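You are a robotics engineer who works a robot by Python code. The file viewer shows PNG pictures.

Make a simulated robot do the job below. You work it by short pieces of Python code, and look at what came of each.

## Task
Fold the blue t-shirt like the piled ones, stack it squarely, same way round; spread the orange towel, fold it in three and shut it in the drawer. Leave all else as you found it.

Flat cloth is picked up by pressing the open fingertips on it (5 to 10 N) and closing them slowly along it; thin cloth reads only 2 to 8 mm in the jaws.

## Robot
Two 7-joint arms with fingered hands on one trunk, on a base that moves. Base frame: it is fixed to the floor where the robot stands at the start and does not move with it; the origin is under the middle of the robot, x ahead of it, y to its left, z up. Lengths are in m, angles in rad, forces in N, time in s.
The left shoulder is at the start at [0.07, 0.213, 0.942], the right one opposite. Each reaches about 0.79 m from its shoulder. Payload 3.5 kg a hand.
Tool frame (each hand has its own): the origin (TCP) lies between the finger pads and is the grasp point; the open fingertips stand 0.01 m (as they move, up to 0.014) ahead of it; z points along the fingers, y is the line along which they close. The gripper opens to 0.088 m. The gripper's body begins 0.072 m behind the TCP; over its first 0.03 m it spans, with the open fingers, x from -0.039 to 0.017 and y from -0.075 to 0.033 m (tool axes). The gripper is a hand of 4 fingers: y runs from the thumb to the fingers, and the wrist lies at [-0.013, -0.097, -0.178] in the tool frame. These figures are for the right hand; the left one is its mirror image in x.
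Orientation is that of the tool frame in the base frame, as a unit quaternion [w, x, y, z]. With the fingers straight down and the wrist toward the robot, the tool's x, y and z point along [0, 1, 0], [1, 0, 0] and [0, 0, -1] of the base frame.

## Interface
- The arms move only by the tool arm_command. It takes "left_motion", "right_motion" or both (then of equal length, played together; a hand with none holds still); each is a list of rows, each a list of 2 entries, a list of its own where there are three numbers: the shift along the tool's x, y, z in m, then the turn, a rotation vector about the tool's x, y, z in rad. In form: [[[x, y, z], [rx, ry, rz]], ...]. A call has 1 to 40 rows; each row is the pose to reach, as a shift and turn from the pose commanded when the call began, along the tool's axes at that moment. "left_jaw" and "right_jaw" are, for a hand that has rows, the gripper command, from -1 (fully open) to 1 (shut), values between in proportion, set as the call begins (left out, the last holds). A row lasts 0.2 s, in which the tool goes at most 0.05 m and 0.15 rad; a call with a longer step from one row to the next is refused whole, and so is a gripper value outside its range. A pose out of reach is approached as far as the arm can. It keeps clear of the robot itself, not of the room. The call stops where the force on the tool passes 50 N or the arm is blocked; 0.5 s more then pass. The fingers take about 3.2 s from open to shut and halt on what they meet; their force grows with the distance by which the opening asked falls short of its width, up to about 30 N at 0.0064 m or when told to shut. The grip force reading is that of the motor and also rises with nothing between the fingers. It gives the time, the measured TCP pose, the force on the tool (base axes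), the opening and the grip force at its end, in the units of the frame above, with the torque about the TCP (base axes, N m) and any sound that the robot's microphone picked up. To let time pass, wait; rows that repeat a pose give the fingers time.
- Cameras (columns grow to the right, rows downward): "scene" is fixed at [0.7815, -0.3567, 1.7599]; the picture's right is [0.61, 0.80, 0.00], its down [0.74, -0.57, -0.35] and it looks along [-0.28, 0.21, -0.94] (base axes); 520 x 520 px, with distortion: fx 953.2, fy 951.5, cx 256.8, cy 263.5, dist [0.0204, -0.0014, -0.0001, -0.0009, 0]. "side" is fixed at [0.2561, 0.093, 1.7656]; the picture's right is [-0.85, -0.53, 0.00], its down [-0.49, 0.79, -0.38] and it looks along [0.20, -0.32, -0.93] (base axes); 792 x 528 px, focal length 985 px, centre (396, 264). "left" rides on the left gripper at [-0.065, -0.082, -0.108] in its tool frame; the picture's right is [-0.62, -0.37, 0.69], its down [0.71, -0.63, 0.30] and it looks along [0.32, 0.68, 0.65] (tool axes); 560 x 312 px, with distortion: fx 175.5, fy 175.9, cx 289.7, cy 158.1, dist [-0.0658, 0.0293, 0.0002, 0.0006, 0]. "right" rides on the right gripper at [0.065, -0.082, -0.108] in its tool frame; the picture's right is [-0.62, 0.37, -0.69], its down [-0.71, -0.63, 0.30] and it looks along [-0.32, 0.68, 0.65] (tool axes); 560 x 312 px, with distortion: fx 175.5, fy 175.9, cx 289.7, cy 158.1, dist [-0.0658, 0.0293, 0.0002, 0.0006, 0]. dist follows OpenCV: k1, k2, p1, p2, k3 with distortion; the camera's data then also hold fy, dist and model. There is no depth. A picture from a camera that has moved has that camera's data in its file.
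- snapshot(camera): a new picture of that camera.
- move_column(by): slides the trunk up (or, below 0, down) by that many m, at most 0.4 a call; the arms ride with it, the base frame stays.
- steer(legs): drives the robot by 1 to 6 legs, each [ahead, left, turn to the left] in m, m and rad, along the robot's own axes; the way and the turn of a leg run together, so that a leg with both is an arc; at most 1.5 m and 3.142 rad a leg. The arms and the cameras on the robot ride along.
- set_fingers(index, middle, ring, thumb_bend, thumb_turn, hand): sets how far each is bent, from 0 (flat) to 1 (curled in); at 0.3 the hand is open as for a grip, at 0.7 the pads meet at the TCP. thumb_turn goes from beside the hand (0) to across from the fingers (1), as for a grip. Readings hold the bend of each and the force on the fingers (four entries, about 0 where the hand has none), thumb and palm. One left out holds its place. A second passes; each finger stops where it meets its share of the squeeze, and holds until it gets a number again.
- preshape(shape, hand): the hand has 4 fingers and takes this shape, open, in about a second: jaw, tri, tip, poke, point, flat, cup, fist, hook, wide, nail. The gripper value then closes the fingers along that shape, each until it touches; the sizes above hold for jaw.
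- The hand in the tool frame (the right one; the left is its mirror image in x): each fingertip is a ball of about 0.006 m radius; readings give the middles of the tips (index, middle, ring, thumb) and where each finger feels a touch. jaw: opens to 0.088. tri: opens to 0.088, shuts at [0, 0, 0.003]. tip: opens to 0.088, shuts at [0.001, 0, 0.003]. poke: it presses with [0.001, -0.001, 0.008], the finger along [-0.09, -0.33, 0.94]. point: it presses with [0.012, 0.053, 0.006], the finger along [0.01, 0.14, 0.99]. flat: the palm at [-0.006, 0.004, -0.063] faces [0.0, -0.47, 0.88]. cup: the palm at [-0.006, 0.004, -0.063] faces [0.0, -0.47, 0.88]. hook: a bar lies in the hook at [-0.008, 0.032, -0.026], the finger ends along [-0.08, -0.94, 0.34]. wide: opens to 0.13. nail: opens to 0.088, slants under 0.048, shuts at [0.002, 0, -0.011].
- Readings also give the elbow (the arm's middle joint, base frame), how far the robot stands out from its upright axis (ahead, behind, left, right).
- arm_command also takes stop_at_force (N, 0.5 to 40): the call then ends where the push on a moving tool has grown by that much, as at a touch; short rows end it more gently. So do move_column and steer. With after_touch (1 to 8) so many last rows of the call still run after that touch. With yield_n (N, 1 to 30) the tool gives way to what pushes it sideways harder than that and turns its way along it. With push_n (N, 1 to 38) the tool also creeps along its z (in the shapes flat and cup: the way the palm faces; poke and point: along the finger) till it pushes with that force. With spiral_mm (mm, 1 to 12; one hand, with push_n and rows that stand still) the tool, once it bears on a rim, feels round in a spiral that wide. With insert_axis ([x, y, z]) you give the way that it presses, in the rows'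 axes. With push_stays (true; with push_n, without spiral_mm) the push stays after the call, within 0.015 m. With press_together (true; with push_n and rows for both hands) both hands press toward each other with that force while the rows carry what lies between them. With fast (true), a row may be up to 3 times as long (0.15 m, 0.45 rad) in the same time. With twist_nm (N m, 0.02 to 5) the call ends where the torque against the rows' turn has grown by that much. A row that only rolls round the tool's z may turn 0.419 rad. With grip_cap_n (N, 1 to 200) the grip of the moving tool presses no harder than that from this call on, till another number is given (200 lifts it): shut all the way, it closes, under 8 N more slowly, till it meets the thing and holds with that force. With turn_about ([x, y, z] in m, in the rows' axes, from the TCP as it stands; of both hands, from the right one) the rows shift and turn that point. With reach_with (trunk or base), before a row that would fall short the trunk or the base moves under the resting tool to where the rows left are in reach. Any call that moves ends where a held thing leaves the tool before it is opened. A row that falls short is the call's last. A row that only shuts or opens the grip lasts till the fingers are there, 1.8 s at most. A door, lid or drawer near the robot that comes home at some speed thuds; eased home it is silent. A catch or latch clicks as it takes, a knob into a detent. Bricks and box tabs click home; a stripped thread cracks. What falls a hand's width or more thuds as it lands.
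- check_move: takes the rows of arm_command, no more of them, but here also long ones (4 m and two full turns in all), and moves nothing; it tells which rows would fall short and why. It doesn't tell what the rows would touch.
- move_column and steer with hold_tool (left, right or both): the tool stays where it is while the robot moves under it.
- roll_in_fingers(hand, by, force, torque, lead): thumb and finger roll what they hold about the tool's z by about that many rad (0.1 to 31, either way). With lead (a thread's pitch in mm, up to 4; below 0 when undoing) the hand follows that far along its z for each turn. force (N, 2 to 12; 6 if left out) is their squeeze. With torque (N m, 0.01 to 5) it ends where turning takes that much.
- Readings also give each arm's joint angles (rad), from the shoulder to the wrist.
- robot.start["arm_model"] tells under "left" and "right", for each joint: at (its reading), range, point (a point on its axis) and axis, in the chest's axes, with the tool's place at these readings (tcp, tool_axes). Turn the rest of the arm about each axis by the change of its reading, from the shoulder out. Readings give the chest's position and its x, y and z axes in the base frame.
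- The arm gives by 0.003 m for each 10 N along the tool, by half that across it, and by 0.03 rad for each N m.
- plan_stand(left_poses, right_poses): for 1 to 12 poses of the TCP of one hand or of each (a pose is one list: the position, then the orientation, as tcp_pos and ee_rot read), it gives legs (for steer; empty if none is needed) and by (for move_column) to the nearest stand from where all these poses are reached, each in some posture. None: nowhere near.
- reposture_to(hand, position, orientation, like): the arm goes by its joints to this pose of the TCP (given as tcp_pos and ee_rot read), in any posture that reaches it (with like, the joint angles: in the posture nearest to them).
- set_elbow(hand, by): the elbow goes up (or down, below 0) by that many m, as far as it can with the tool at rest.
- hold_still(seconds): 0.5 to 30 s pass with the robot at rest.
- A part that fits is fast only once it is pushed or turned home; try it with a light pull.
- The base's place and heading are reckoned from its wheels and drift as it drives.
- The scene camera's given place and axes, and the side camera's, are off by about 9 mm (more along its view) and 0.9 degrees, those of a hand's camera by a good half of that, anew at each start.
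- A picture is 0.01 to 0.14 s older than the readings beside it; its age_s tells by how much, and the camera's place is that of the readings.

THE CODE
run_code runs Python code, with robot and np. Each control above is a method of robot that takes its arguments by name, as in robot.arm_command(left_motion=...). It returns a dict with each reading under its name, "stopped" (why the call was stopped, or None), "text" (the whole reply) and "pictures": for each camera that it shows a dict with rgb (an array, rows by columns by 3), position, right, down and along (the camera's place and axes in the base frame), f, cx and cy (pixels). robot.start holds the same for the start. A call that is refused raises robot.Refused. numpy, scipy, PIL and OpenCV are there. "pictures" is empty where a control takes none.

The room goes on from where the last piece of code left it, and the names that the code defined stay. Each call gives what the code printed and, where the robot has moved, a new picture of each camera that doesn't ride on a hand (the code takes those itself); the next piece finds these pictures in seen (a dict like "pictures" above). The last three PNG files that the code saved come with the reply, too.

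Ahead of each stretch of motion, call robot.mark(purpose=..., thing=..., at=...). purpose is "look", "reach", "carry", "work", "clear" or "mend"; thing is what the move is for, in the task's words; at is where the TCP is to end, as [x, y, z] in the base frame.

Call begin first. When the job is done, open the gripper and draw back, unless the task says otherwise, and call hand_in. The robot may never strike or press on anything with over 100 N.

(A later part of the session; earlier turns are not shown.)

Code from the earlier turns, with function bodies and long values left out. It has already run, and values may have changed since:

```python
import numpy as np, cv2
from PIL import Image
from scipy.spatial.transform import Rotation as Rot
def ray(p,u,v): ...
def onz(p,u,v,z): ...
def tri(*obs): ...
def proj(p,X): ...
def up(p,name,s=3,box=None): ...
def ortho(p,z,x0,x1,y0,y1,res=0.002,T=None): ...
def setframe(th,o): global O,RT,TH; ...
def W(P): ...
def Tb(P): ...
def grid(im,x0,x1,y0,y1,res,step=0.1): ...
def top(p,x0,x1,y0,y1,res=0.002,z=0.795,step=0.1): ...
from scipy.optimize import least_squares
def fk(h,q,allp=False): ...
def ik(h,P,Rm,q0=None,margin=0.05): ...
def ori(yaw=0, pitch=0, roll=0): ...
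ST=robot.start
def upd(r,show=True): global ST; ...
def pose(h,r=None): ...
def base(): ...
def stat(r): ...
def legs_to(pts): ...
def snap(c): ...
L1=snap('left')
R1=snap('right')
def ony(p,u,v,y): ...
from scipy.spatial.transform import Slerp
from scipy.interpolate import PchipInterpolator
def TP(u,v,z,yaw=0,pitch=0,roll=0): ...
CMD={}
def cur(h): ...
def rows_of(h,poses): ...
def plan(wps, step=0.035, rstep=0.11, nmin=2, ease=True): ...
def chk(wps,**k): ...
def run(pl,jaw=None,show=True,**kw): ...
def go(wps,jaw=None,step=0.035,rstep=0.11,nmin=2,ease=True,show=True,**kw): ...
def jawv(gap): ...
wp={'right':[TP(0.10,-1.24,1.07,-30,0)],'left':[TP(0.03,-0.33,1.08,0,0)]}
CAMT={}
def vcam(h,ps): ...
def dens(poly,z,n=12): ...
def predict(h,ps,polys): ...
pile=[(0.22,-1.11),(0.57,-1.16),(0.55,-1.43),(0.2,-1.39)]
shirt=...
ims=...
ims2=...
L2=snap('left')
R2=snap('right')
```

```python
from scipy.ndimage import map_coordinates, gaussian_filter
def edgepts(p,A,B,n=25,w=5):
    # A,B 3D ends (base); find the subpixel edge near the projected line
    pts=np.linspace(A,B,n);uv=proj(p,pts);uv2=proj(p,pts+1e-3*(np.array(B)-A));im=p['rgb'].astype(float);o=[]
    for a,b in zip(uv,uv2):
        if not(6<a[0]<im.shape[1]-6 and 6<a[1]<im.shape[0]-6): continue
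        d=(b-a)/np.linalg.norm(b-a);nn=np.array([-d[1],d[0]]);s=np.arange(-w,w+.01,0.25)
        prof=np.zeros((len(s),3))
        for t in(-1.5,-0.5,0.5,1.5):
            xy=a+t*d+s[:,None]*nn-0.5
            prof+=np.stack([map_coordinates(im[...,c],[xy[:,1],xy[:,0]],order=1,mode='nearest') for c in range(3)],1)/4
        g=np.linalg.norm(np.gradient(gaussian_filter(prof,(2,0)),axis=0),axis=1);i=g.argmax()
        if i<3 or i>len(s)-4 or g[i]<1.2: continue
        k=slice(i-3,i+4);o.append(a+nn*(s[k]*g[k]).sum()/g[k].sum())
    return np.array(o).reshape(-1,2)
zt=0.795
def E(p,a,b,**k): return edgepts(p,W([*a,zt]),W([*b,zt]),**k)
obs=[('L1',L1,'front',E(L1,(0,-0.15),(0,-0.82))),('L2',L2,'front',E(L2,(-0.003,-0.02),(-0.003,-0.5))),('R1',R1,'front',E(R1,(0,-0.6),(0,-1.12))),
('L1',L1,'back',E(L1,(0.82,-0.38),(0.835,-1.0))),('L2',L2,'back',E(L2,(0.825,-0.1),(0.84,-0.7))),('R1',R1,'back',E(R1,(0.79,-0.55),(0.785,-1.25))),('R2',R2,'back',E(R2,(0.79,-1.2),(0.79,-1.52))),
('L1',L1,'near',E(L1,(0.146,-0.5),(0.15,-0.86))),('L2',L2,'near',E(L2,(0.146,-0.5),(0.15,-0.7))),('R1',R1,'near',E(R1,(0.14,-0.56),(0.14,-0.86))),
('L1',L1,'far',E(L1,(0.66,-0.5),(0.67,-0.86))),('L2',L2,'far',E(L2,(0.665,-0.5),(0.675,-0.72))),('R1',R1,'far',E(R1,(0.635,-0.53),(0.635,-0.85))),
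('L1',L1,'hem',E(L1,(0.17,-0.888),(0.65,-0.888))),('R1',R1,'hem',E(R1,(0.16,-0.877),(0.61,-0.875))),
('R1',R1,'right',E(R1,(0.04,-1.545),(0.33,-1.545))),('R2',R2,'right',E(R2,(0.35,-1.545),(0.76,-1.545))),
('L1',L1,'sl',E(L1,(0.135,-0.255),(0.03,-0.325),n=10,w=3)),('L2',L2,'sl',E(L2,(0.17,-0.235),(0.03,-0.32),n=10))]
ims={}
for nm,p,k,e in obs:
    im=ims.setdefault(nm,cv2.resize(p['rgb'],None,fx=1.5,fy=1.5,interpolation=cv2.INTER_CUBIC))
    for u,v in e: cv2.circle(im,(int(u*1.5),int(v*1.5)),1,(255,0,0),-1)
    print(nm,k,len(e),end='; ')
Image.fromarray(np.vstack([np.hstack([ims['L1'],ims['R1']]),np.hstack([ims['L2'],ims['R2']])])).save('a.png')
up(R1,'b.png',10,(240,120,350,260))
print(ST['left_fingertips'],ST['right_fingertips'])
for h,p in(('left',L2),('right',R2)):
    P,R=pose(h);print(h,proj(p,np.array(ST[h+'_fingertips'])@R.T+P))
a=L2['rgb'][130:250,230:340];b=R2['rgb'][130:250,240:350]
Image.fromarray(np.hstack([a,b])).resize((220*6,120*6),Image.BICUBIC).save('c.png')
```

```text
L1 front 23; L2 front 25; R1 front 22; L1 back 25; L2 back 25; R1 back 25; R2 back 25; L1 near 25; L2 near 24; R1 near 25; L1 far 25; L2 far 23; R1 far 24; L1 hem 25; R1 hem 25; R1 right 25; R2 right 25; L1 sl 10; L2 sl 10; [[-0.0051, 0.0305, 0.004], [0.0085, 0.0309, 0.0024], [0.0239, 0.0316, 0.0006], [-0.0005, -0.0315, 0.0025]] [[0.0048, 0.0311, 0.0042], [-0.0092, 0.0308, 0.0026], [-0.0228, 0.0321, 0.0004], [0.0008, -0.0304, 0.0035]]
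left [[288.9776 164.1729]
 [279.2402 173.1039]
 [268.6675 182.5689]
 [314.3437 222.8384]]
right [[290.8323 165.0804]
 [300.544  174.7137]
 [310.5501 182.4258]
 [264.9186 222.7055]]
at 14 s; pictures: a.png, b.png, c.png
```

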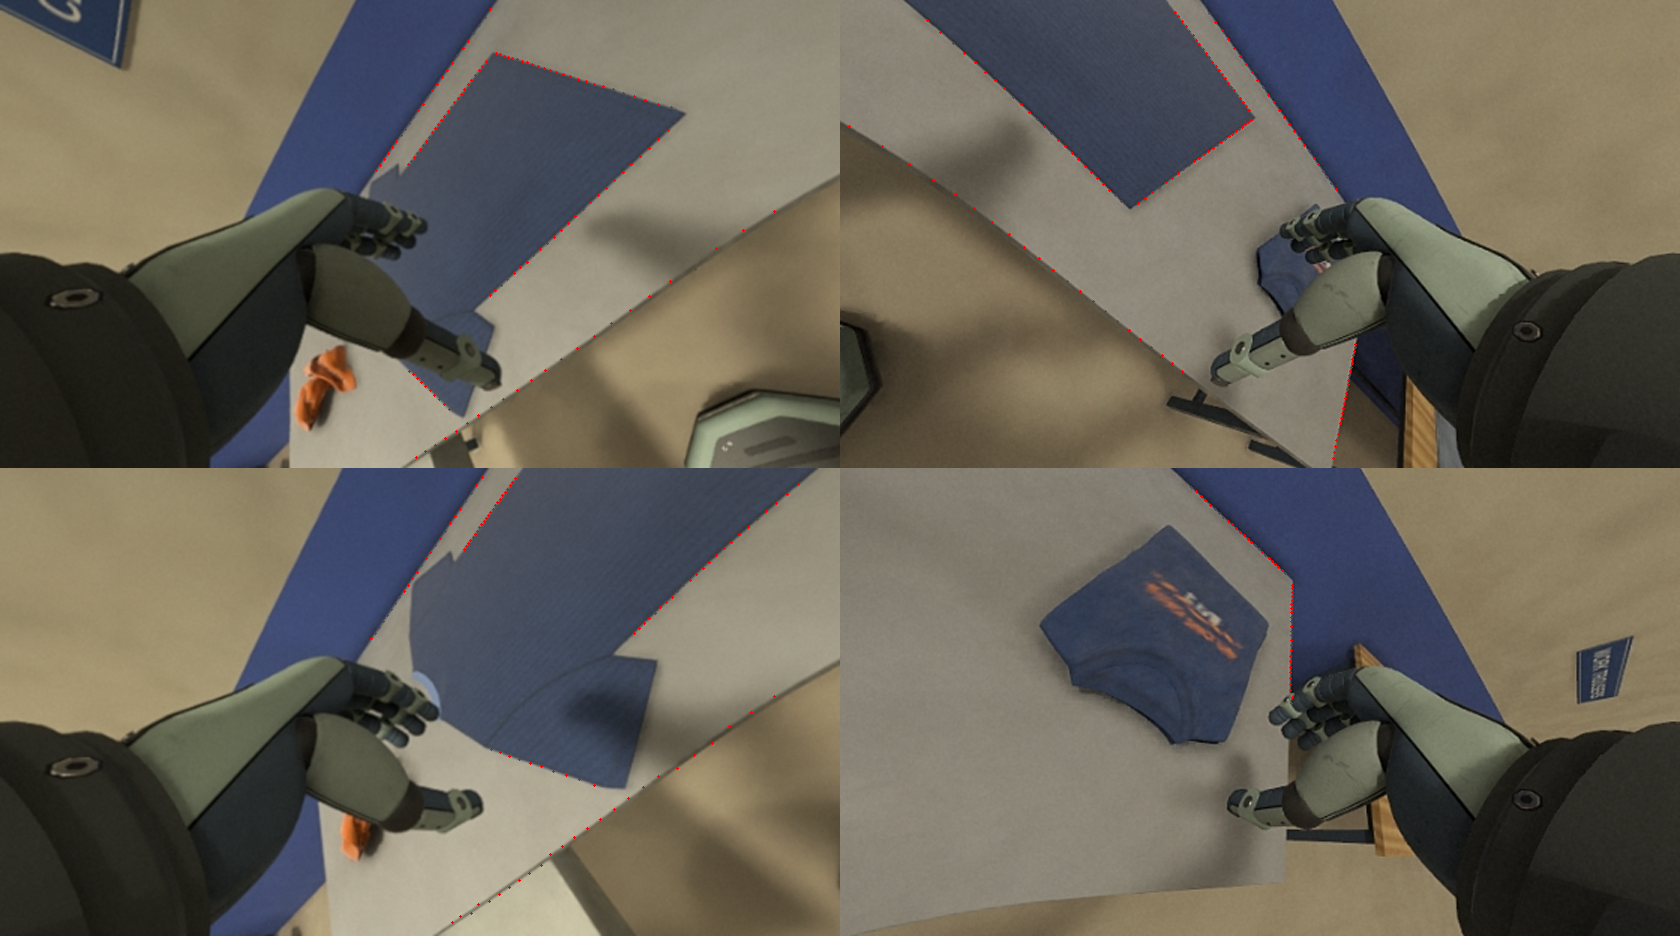

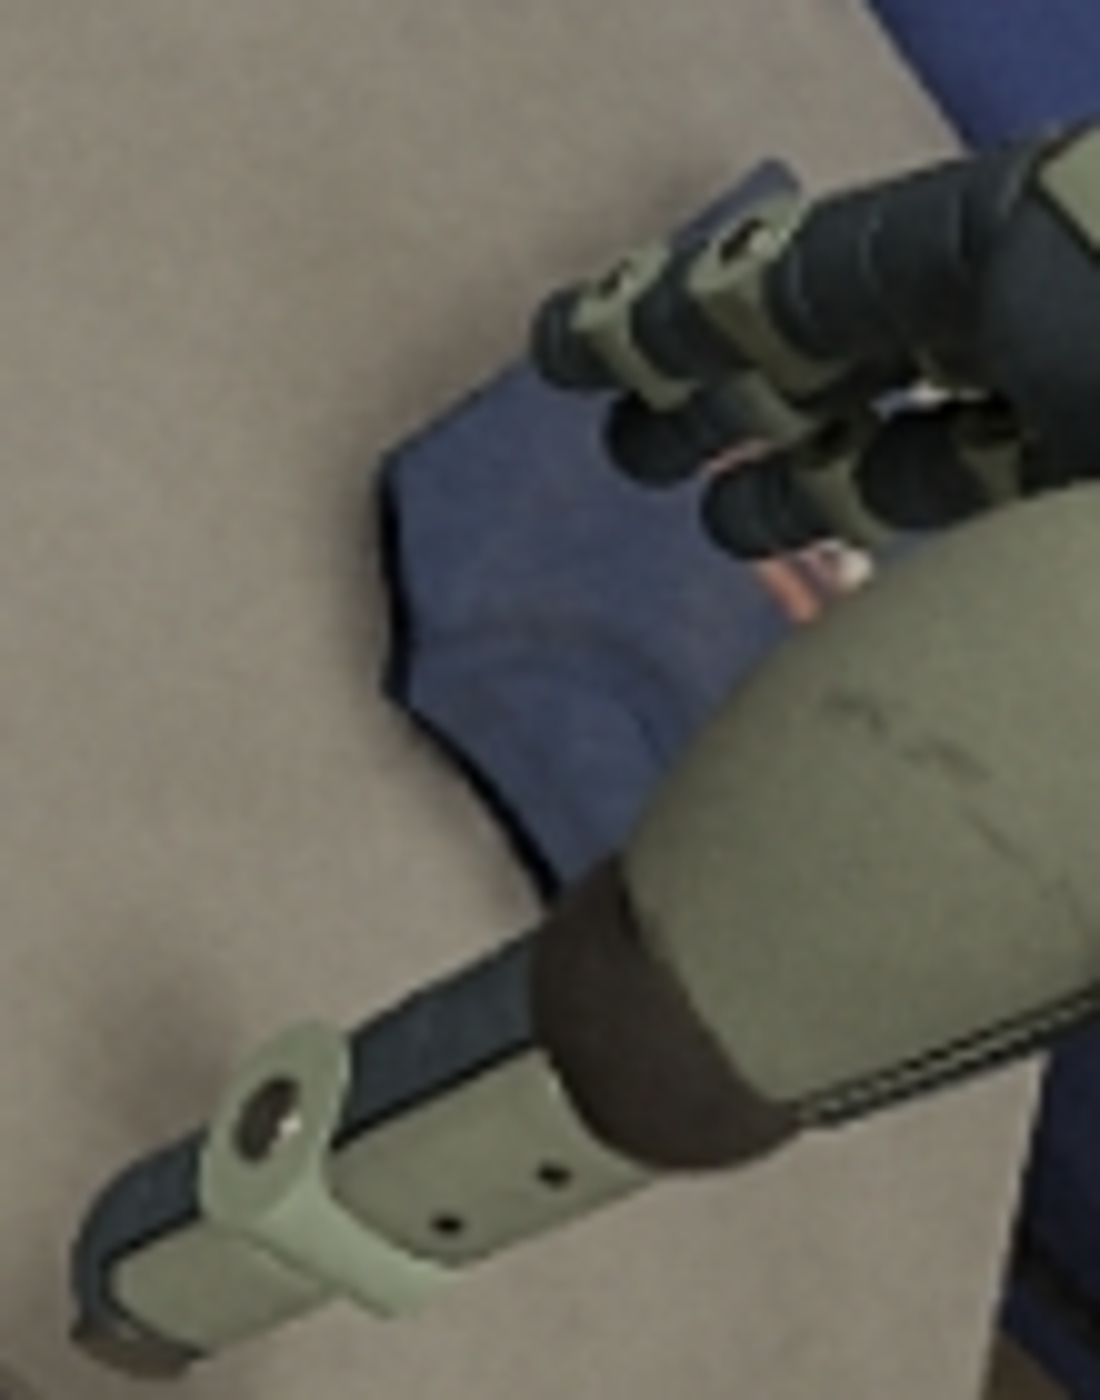

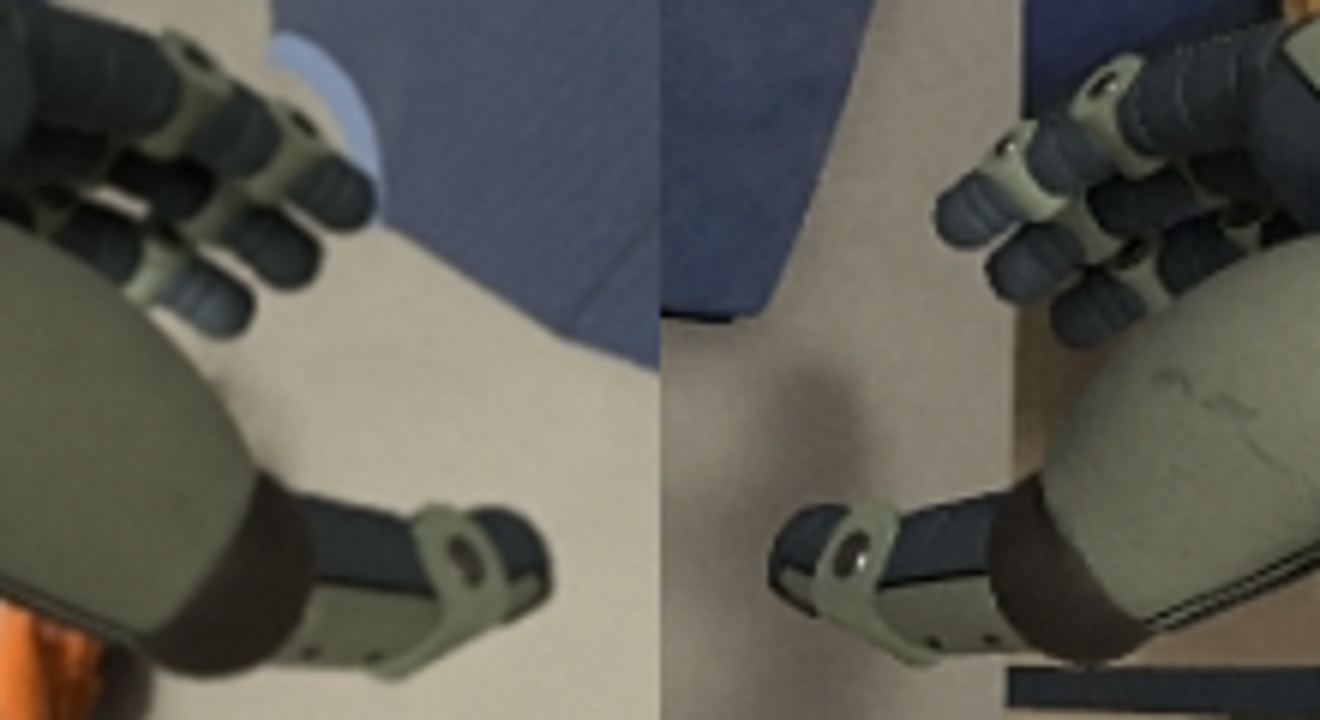

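```python
CAL={'left':np.zeros(6),'right':np.zeros(6)}
def corr(p,c):
    M=np.stack([p['right'],p['down'],p['along']],1);M2=M@Rot.from_rotvec(c[:3]).as_matrix()
    d=dict(p);d.update(position=np.array(p['position'])+M@c[3:],right=M2[:,0],down=M2[:,1],along=M2[:,2]);return d
def norm_pts(p,uv):
    K=np.array([[p['f'],0,p['cx']],[0,p.get('fy',p['f']),p['cy']],[0,0,1.]])
    n=cv2.undistortPointsIter(np.array(uv,float).reshape(-1,1,2),K,np.array(p.get('dist',np.zeros(5)),float),None,None,(3,100,1e-9))[:,0]
    return np.c_[n,np.ones(len(n))]
tips={h:np.array(ST[h+'_fingertips'])@pose(h)[1].T+pose(h)[0] for h in('left','right')}
tipuv={'left':np.array([(286.7,162.8),(277.7,172.7),(267,180.8),(314.2,222.5)]),'right':np.array([(291.3,165.5),(300,175),(310.8,182.3),(265.8,222.5)])}
OBS=[(nm,p,k,norm_pts(p,e)) for nm,p,k,e in obs]
pobs=[[('R1',R1,(278.4,166.2)),('R2',R2,(133.2,104.5))],[('R1',R1,(281.0,190.4)),('R2',R2,(155,144.5))],[('R1',R1,(317.2,135.8)),('R2',R2,(219.2,38))]]
names=['L1','L2','R1','R2']
def res(x,zfix=None):
    cl={'L':x[0:6],'R':x[6:12]};z=x[12];ang=x[13];r=[]
    pe=x[28:52].reshape(4,6)
    lines={'front':(ang,x[14]),'back':(ang,x[15]),'right':(ang+np.pi/2,x[16]),'near':(x[17],x[18]),'far':(x[19],x[20]),'hem':(x[21]+np.pi/2,x[22]),'sl':(x[23],x[24])}
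    cams={nm:corr(p,cl[nm[0]]+pe[names.index(nm)]) for nm,p in(('L1',L1),('L2',L2),('R1',R1),('R2',R2))}
    for nm,p,k,n in OBS:
        c=cams[nm];a,d=lines[k];zz=z+(0.002 if k in('near','far','hem','sl') else 0)
        A=W([d*np.cos(a),d*np.sin(a),zz]);D=RT@np.array([-np.sin(a),np.cos(a),0])
        N=np.cross(A-c['position'],D);M=np.stack([c['right'],c['down'],c['along']],1);Nc=M.T@N
        r+=list(175*(n@Nc)/np.linalg.norm(Nc[:2])/(2.5 if k=='front' else 1.0))
    for h,nm in(('left','L2'),('right','R2')):
        r+=list(((proj(corr(L2 if h=='left' else R2,cl[nm[0]]),tips[h])-tipuv[h])/1.2).ravel())
    for c in cl.values(): r+=list(c[:3]/0.008)+list(c[3:]/0.004)
    r+=list((pe[:,:3]/0.003).ravel())+list((pe[:,3:]/0.002).ravel())
    r+=[(x[17]-x[19])/0.01,(x[17]-x[21])/0.01]+list(x[25:28])
    if zfix: r.append((z-zfix)/0.001)
    return np.array(r)
x0=np.zeros(52);x0[12]=0.795;x0[15]=0.8;x0[16]=-1.545;x0[18]=0.145;x0[20]=0.65;x0[22]=-0.88;x0[23]=-1.0;x0[24]=0.28
s=least_squares(res,x0,loss='soft_l1');x=s.x
print('L',x[:6],'R',x[6:12],'z',x[12],'ang',np.degrees(x[13]),'front/back/right',x[14:17],'near',x[17:19],'far',x[19:21],'hem',x[21:23],'rms',np.sqrt(np.mean(s.fun**2)))
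print('sd',np.sqrt(np.diag(np.linalg.inv(s.jac.T@s.jac)))[:17])
CAL={'left':x[:6].copy(),'right':x[6:12].copy()};ZT=x[12]
for o in pobs:
    X,e=tri(*[(corr(p,CAL['right']),*uv) for nm,p,uv in o]);print(Tb(X),e)
```

```text
L [-0.0046  0.0026  0.0121  0.0011  0.0009  0.0043] R [-0.0003  0.0013 -0.0014 -0.0004 -0.0007 -0.003 ] z 0.7939404275869594 ang 0.22747673105929184 front/back/right [-0.0053  0.795  -1.5579] near [0.0027 0.1374] far [0.004  0.6336] hem [ 0.0033 -0.879 ] rms 0.22227598617669403
sd [0.0047 0.0046 0.0039 0.0009 0.0011 0.0025 0.0048 0.0045 0.0039 0.0009
 0.0011 0.0025 0.0043 0.0045 0.004  0.0113 0.0078]
[ 0.2758 -1.1063  0.8139] [0.0026, 0.0026]
[ 0.2168 -1.1606  0.813 ] [0.0014, 0.0014]
[ 0.5859 -1.1868  0.816 ] [0.0005, 0.0005]
at 14 s; pictures: none, as the robot has not moved
```

```python
def snap(c):
    p=robot.snapshot(camera=c)['pictures'][c]
    return corr(p,CAL[c]) if c in CAL else p
def ortho(p,z,x0,x1,y0,y1,res=0.002,T=None):
    xs=np.arange(x1,x0+1e-9,-res);ys=np.arange(y1,y0+1e-9,-res)
    X,Y=np.meshgrid(xs,ys,indexing='ij')
    P=np.stack([X.ravel(),Y.ravel(),np.full(X.size,z)],1)
    if T is not None: P=T(P)
    uv=(proj(p,P)-0.5).astype(np.float32)
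    return cv2.remap(p['rgb'],uv[:,0].reshape(X.shape),uv[:,1].reshape(X.shape),cv2.INTER_CUBIC)
def bright(im,g=0.7): return (255*(im/255.)**g).astype(np.uint8)
cL1,cL2,cR1,cR2=corr(L1,CAL['left']),corr(L2,CAL['left']),corr(R1,CAL['right']),corr(R2,CAL['right'])
Image.fromarray(bright(top(cR2,0.1,0.7,-1.6,-1.0,0.0007,z=0.815,step=0.05))).save('a.png')
Image.fromarray(bright(top(cL2,-0.05,0.85,-0.75,-0.05,0.001,z=0.796,step=0.05))).save('b.png')
PILE=np.array([Tb(onz(cR2,*uv,0.815))[:2] for uv in[(133.2,104.5),(219.2,38),(286,104.5),(257,182.5),(223,184),(155,144.5)]]);print(PILE)
print('width',np.linalg.norm(PILE[0]-PILE[3]),np.linalg.norm(PILE[1]-PILE[2]),'len',np.linalg.norm((PILE[1]+PILE[2])/2-(PILE[4]+PILE[5])/2))
d=(PILE[1]+PILE[2])/2-(PILE[0]+PILE[3])/2;print('dir',np.degrees(np.arctan2(d[1],d[0])))
for uv in[(417,213.3),(438,128),(408.7,124.7),(300.3,55.7),(303,62.3),(275.5,77),(293.5,167),(275.5,136),(325,185.5),(273,111)]: print(uv,Tb(onz(cL2,*uv,0.796))[:2])
```

```text
[[ 0.2724 -1.1077]
 [ 0.5883 -1.1868]
 [ 0.5196 -1.4566]
 [ 0.2074 -1.383 ]
 [ 0.1801 -1.2996]
 [ 0.2146 -1.1612]]
width 0.28281947276195996 0.2784053594273754 len 0.36807310494747203
dir -13.6636206904787
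(417, 213.3) [ 0.0071 -0.3427]
(438, 128) [ 0.0935 -0.4785]
(408.7, 124.7) [ 0.1381 -0.4574]
(300.3, 55.7) [ 0.6935 -0.4745]
(303, 62.3) [ 0.6418 -0.4573]
(275.5, 77) [ 0.773  -0.3413]
(293.5, 167) [ 0.3024 -0.1805]
(275.5, 136) [ 0.4802 -0.1818]
(325, 185.5) [ 0.1764 -0.2314]
(273, 111) [ 0.6055 -0.2322]
at 14 s; pictures: a.png, b.png
```

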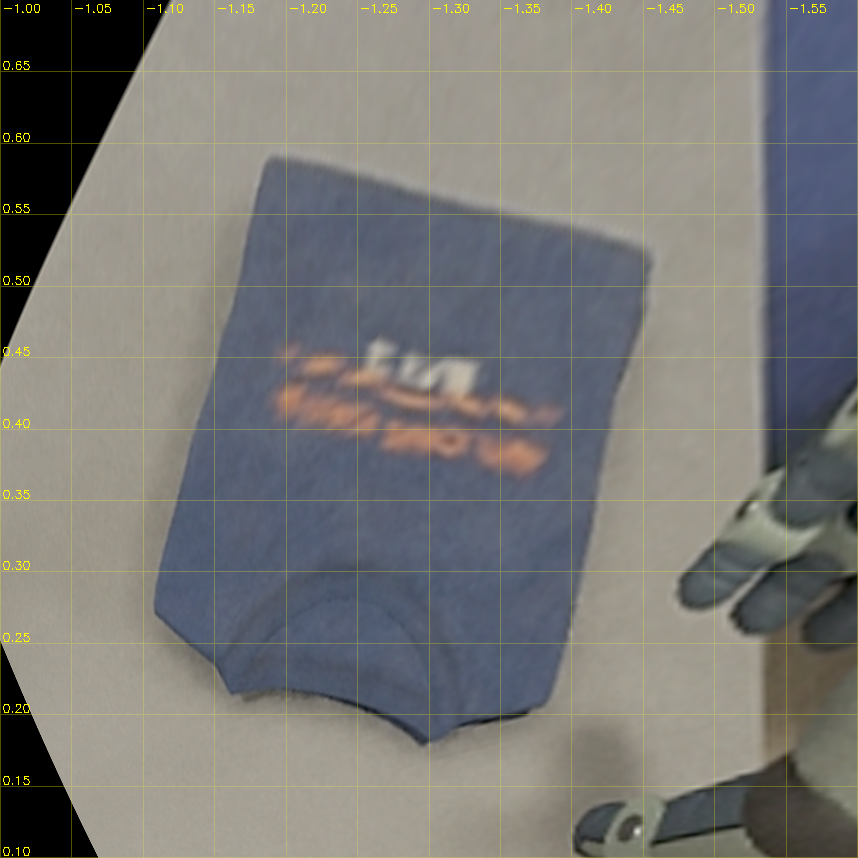

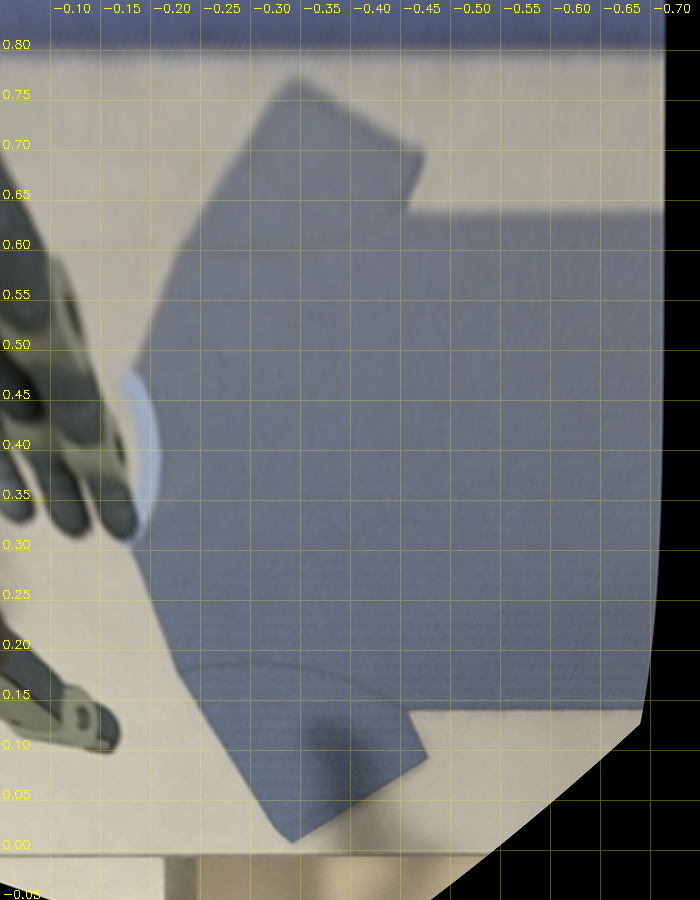

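```python
robot.mark(purpose='reach',thing='blue t-shirt',at=W([0.17,-0.85,0.805]).tolist())
go({'right':[TP(0.16,-0.90,0.93,-4,0),TP(0.170,-0.85,0.835)],'left':[TP(0.044,-0.35,0.90),TP(0.046,-0.355,0.835)]},jaw={'left':jawv(0.04),'right':jawv(0.04)})
def tipsT(h):
    P,R=pose(h);return Tb(np.array(ST[h+'_fingertips'])@R.T+P)
def marks(im,pts,x1,y1,res,col=(255,0,0)):
    for p in pts: cv2.circle(im,(int(round((y1-p[1])/res)),int(round((x1-p[0])/res))),3,col,-1)
    return im
def near(h,p=None,r=0.15,z=0.796,res=0.0005):
    p=p or snap(h);c=Tb(pose(h)[0]);b=(c[0]-r,c[0]+r,c[1]-r,c[1]+r)
    return marks(bright(top(p,*b,res,z,0.05)),tipsT(h),b[1],b[3],res)
def both(name='a.png',s=2):
    l,r=snap('left'),snap('right')
    Image.fromarray(bright(np.vstack([l['rgb'],r['rgb']]),0.8)).resize((560*s,624*s),Image.BICUBIC).save(name);return l,r
L3,R3=both()
Image.fromarray(np.hstack([near('left',L3)[:600,:600],near('right',R3)[:600,:600]])).save('b.png')
```

```text
t 18.5 stopped None base [-0.429  -0.6169] 1.1 chest z 1.2012
  left [ 0.0468 -0.3546  0.835 ] F [-0.1, -0.1, 0.0] gap 0.04 gf 0.0 ff [0.1, 0.1, 0.0, 0.0, 0.0, 0.0] q [ 1.92  0.77  0.48  2.    0.32  0.63 -0.67]
  right [ 0.1713 -0.8511  0.8352] F [-0.1, 0.3, -0.1] gap 0.0394 gf 0.0 ff [0.0, 0.1, 0.0, 0.0, 0.1, 0.0] q [ 1.85 -0.19 -0.45  1.51 -0.35  0.3   0.25]
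at 19 s; pictures: scene, side, a.png, b.png
```

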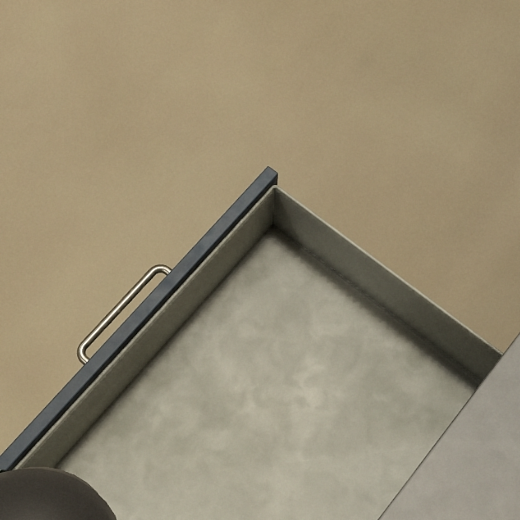

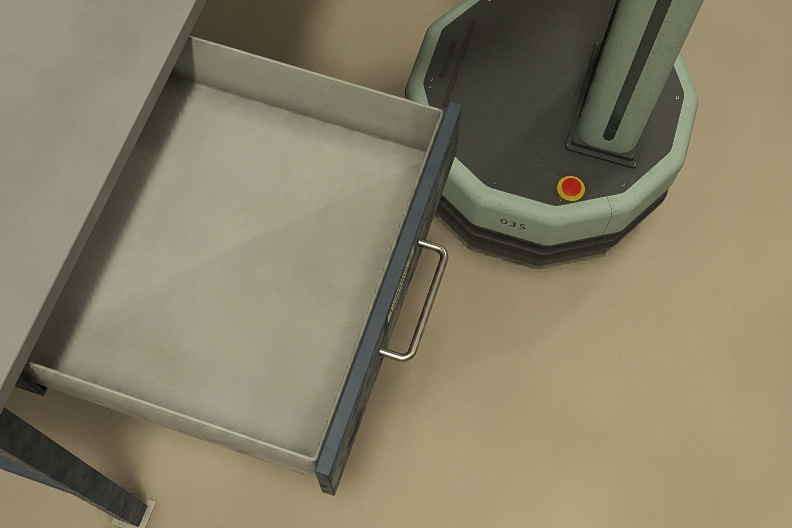

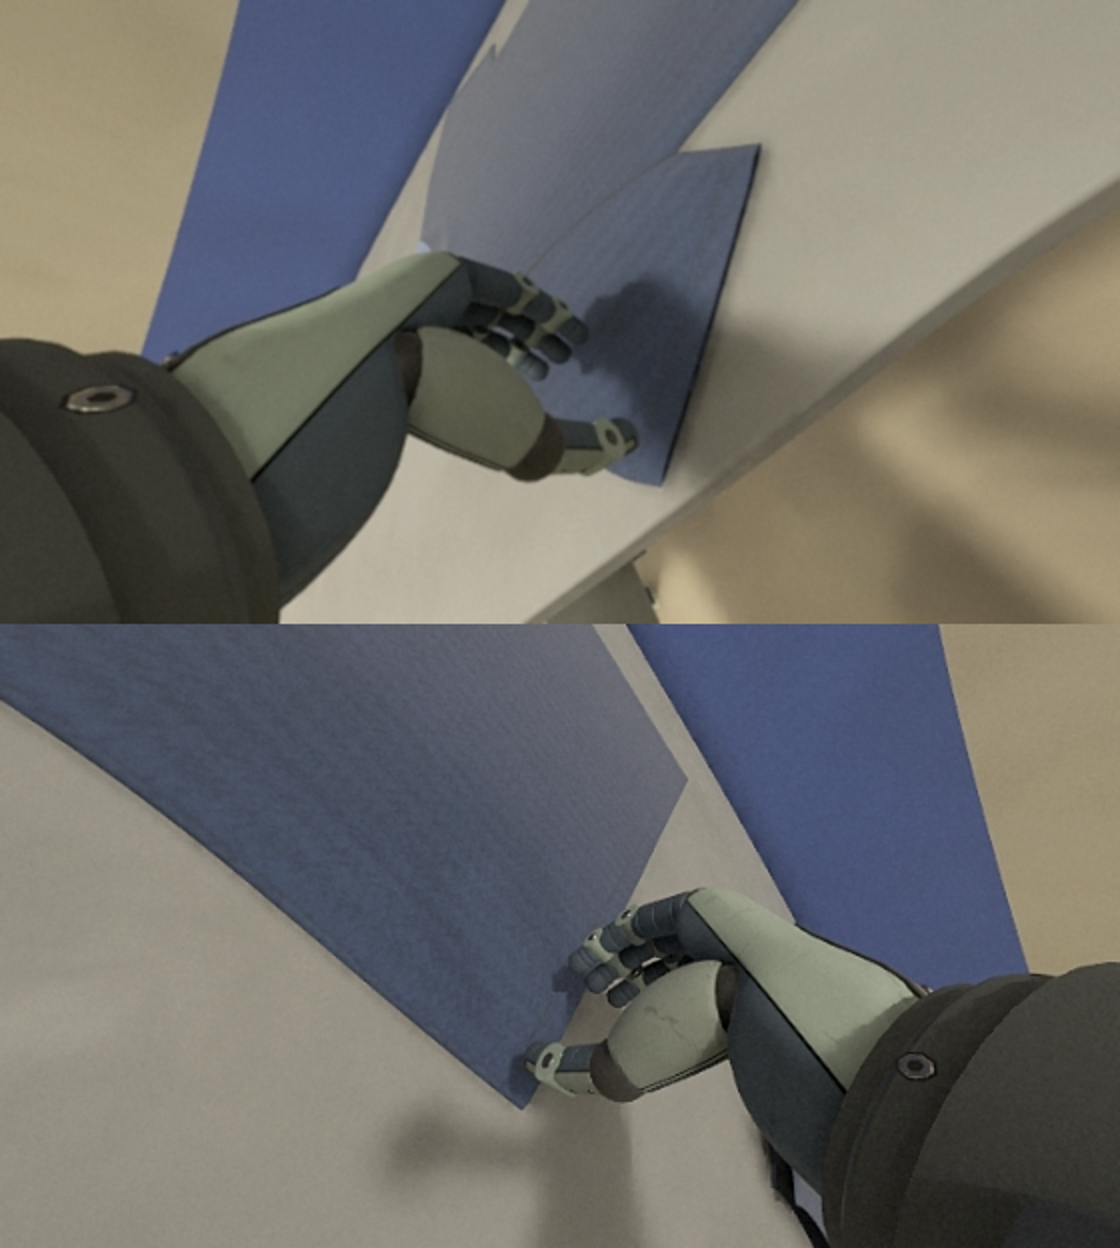

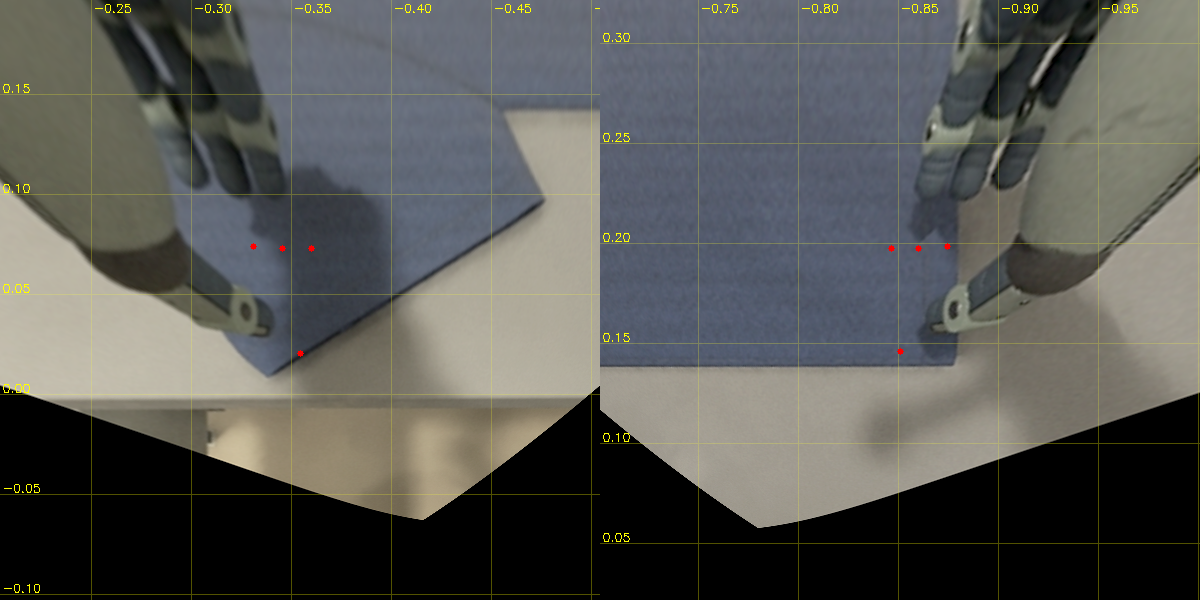

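```python
Z=[[0,0,0],[0,0,0]]
def still(hs,n,jaw=None,show=True,**kw):
    a={h+'_motion':[Z]*n for h in hs}
    if jaw is not None: a.update({h+'_jaw':jaw for h in hs})
    r=robot.arm_command(**a,**kw);upd(r,show);return r
go({'right':[TP(0.170,-0.85,0.812)],'left':[TP(0.049,-0.353,0.812)]},step=0.012,show=False)
r=still(['left','right'],6,push_n=7);print(r['text'][-600:])
```

```text
t 21.4 stopped None base [-0.429  -0.6169] 1.1 chest z 1.2014
  left [ 0.049  -0.3535  0.8113] F [-0.5, -0.2, 6.7] gap 0.0397 gf 0.1 ff [0.0, 0.0, 0.0, 0.0, 0.1, 0.1] q [ 1.83  0.74  0.48  1.93  0.24  0.63 -0.71]
  right [ 0.1707 -0.8498  0.808 ] F [0.0, 0.5, 7.4] gap 0.0397 gf 0.1 ff [0.1, 0.0, 0.1, 0.1, 0.1, 0.0] q [ 1.77 -0.18 -0.43  1.44 -0.32  0.33  0.26]
0.0048, 0.026, 0.0025], [-0.009, 0.0245, 0.0035], [-0.0236, 0.027, -0.0005], [0.0005, -0.0267, 0.0027]]
right_joint angles: [1.766, -0.175, -0.431, 1.445, -0.321, 0.333, 0.255]
right_elbow: [0.903, -0.9751, 1.2331]
left joints allow a turn about the tool's z of: [3.84, -4.189]
right joints allow a turn about the tool's z of: [1.745, -1.047]
trunk travel left (down, up): [-0.765, 0.075]
robot x, y, heading: [0.5094, -0.899, 0.252]
stands out: [0.65, 0.26, 0.48, 0.3]
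chest position: [0.5112, -0.8947, 1.2014]
chest axes: [[0.9688, 0.248, -0.0018], [-0.248, 0.9688, -0.0007], [0.0016, 0.0011, 1.0]]
at 21 s; pictures: scene, side
```

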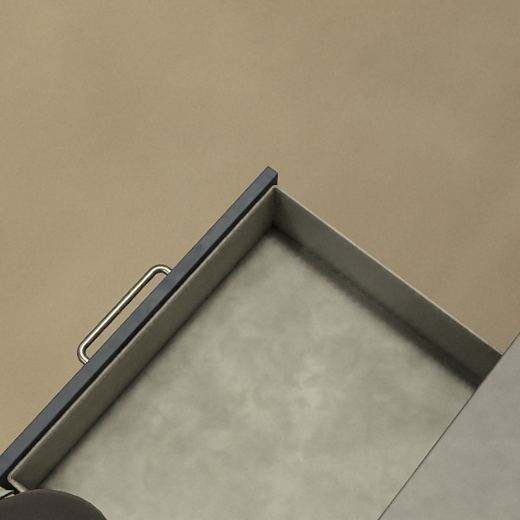

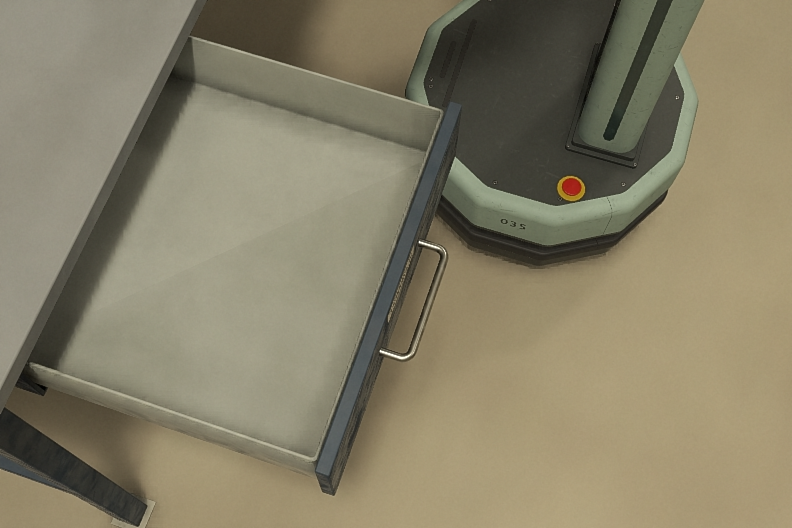

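```python
r=still(['left','right'],10,jaw=1,push_n=7)
def zoom(name='a.png',s=4):
    l,r=snap('left'),snap('right')
    Image.fromarray(bright(np.hstack([l['rgb'][100:290,210:400],r['rgb'][100:290,180:370]]),0.7)).resize((380*s,190*s),Image.BICUBIC).save(name);return l,r
zoom();print(ST['left_fingertips'],ST['right_fingertips'])
```

```text
t 25.6 stopped None base [-0.4289 -0.6169] 1.1 chest z 1.2014
  left [ 0.0485 -0.3538  0.8114] F [-0.2, -0.3, 7.8] gap 0.0 gf 29.7 ff [0.0, 0.0, 0.1, 0.1, 0.0, 0.0] q [ 1.83  0.74  0.48  1.93  0.24  0.63 -0.7 ]
  right [ 0.1703 -0.8495  0.8085] F [-1.5, 1.2, 7.1] gap 0.0 gf 30.3 ff [0.1, 0.0, 0.1, 0.1, 0.1, 0.1] q [ 1.77 -0.18 -0.43  1.44 -0.32  0.33  0.25]
[[-0.0061, 0.0025, 0.0026], [0.0095, 0.0007, 0.0028], [0.0227, -0.0002, 0.0011], [0.0011, -0.0076, 0.0026]] [[0.0062, 0.0022, 0.0031], [-0.0101, 0.0008, 0.0024], [-0.022, -0.0022, -0.0005], [0.0003, -0.0095, 0.0027]]
at 26 s; pictures: scene, side, a.png
```

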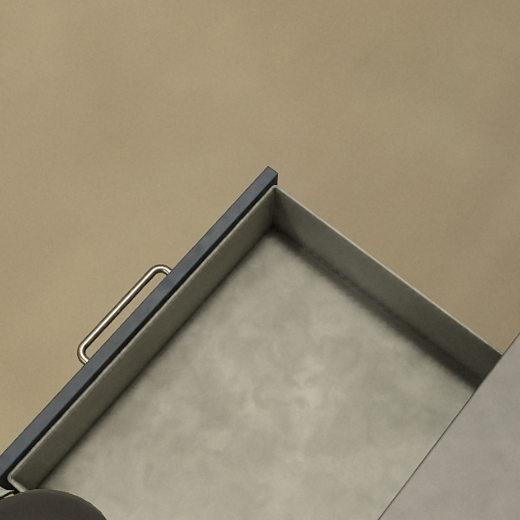

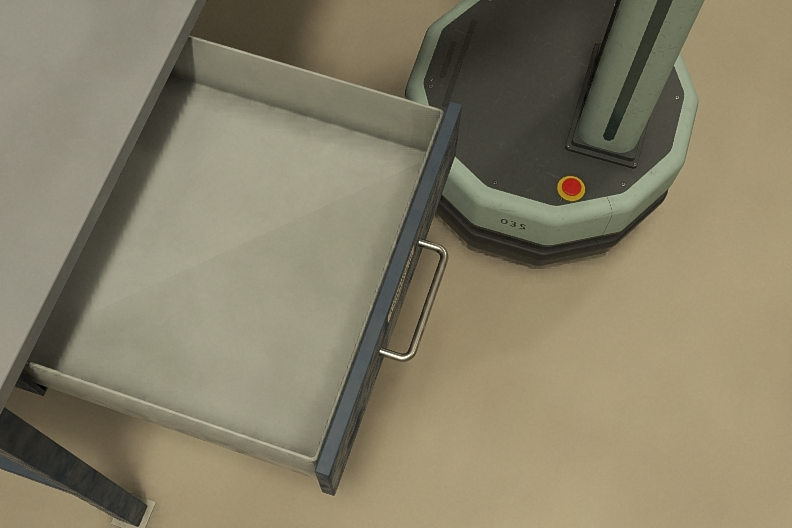

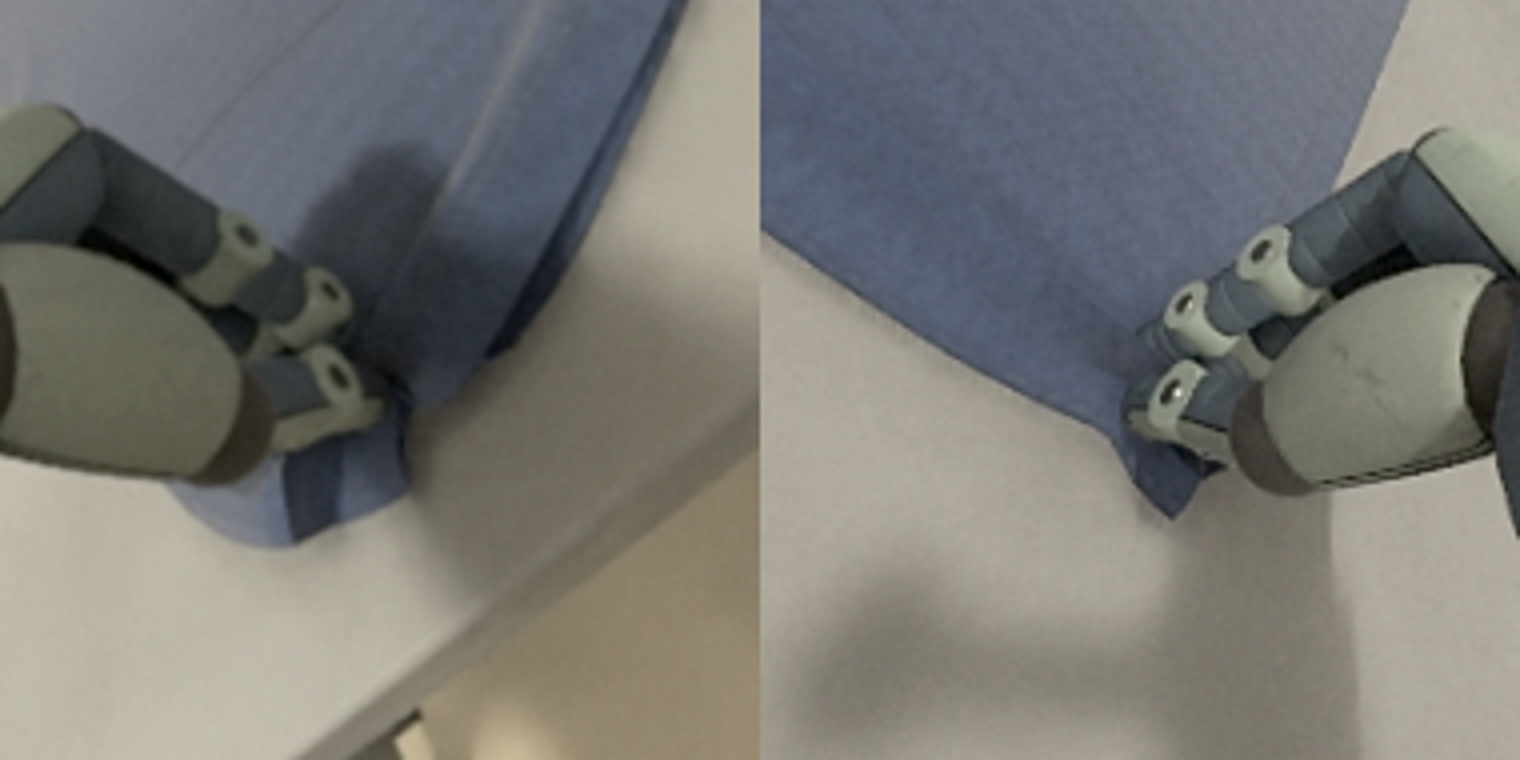

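```python
robot.mark(purpose='work',thing='blue t-shirt',at=W([0.10,-0.85,0.835]).tolist())
go({'right':[TP(0.162,-0.85,0.828),TP(0.11,-0.85,0.835)],'left':[TP(0.042,-0.353,0.832),TP(-0.011,-0.353,0.84)]},step=0.015)
l,r=both('a.png');zoom('b.png')
```

```text
t 27.9 stopped None base [-0.429  -0.6169] 1.1 chest z 1.2024
  left [-0.0116 -0.3525  0.8367] F [0.6, -0.2, -0.1] gap 0.0 gf 29.9 ff [0.0, 0.0, 0.1, 0.1, 0.1, 0.0] q [ 1.96  0.87  0.38  2.2   0.24  0.78 -0.75]
  right [ 0.109  -0.8492  0.8314] F [-0.1, 0.5, 0.2] gap 0.0 gf 29.7 ff [0.0, 0.0, 0.0, 0.1, 0.1, 0.0] q [ 1.92 -0.19 -0.37  1.78 -0.32  0.48  0.14]
at 28 s; pictures: scene, side, a.png, b.png
```

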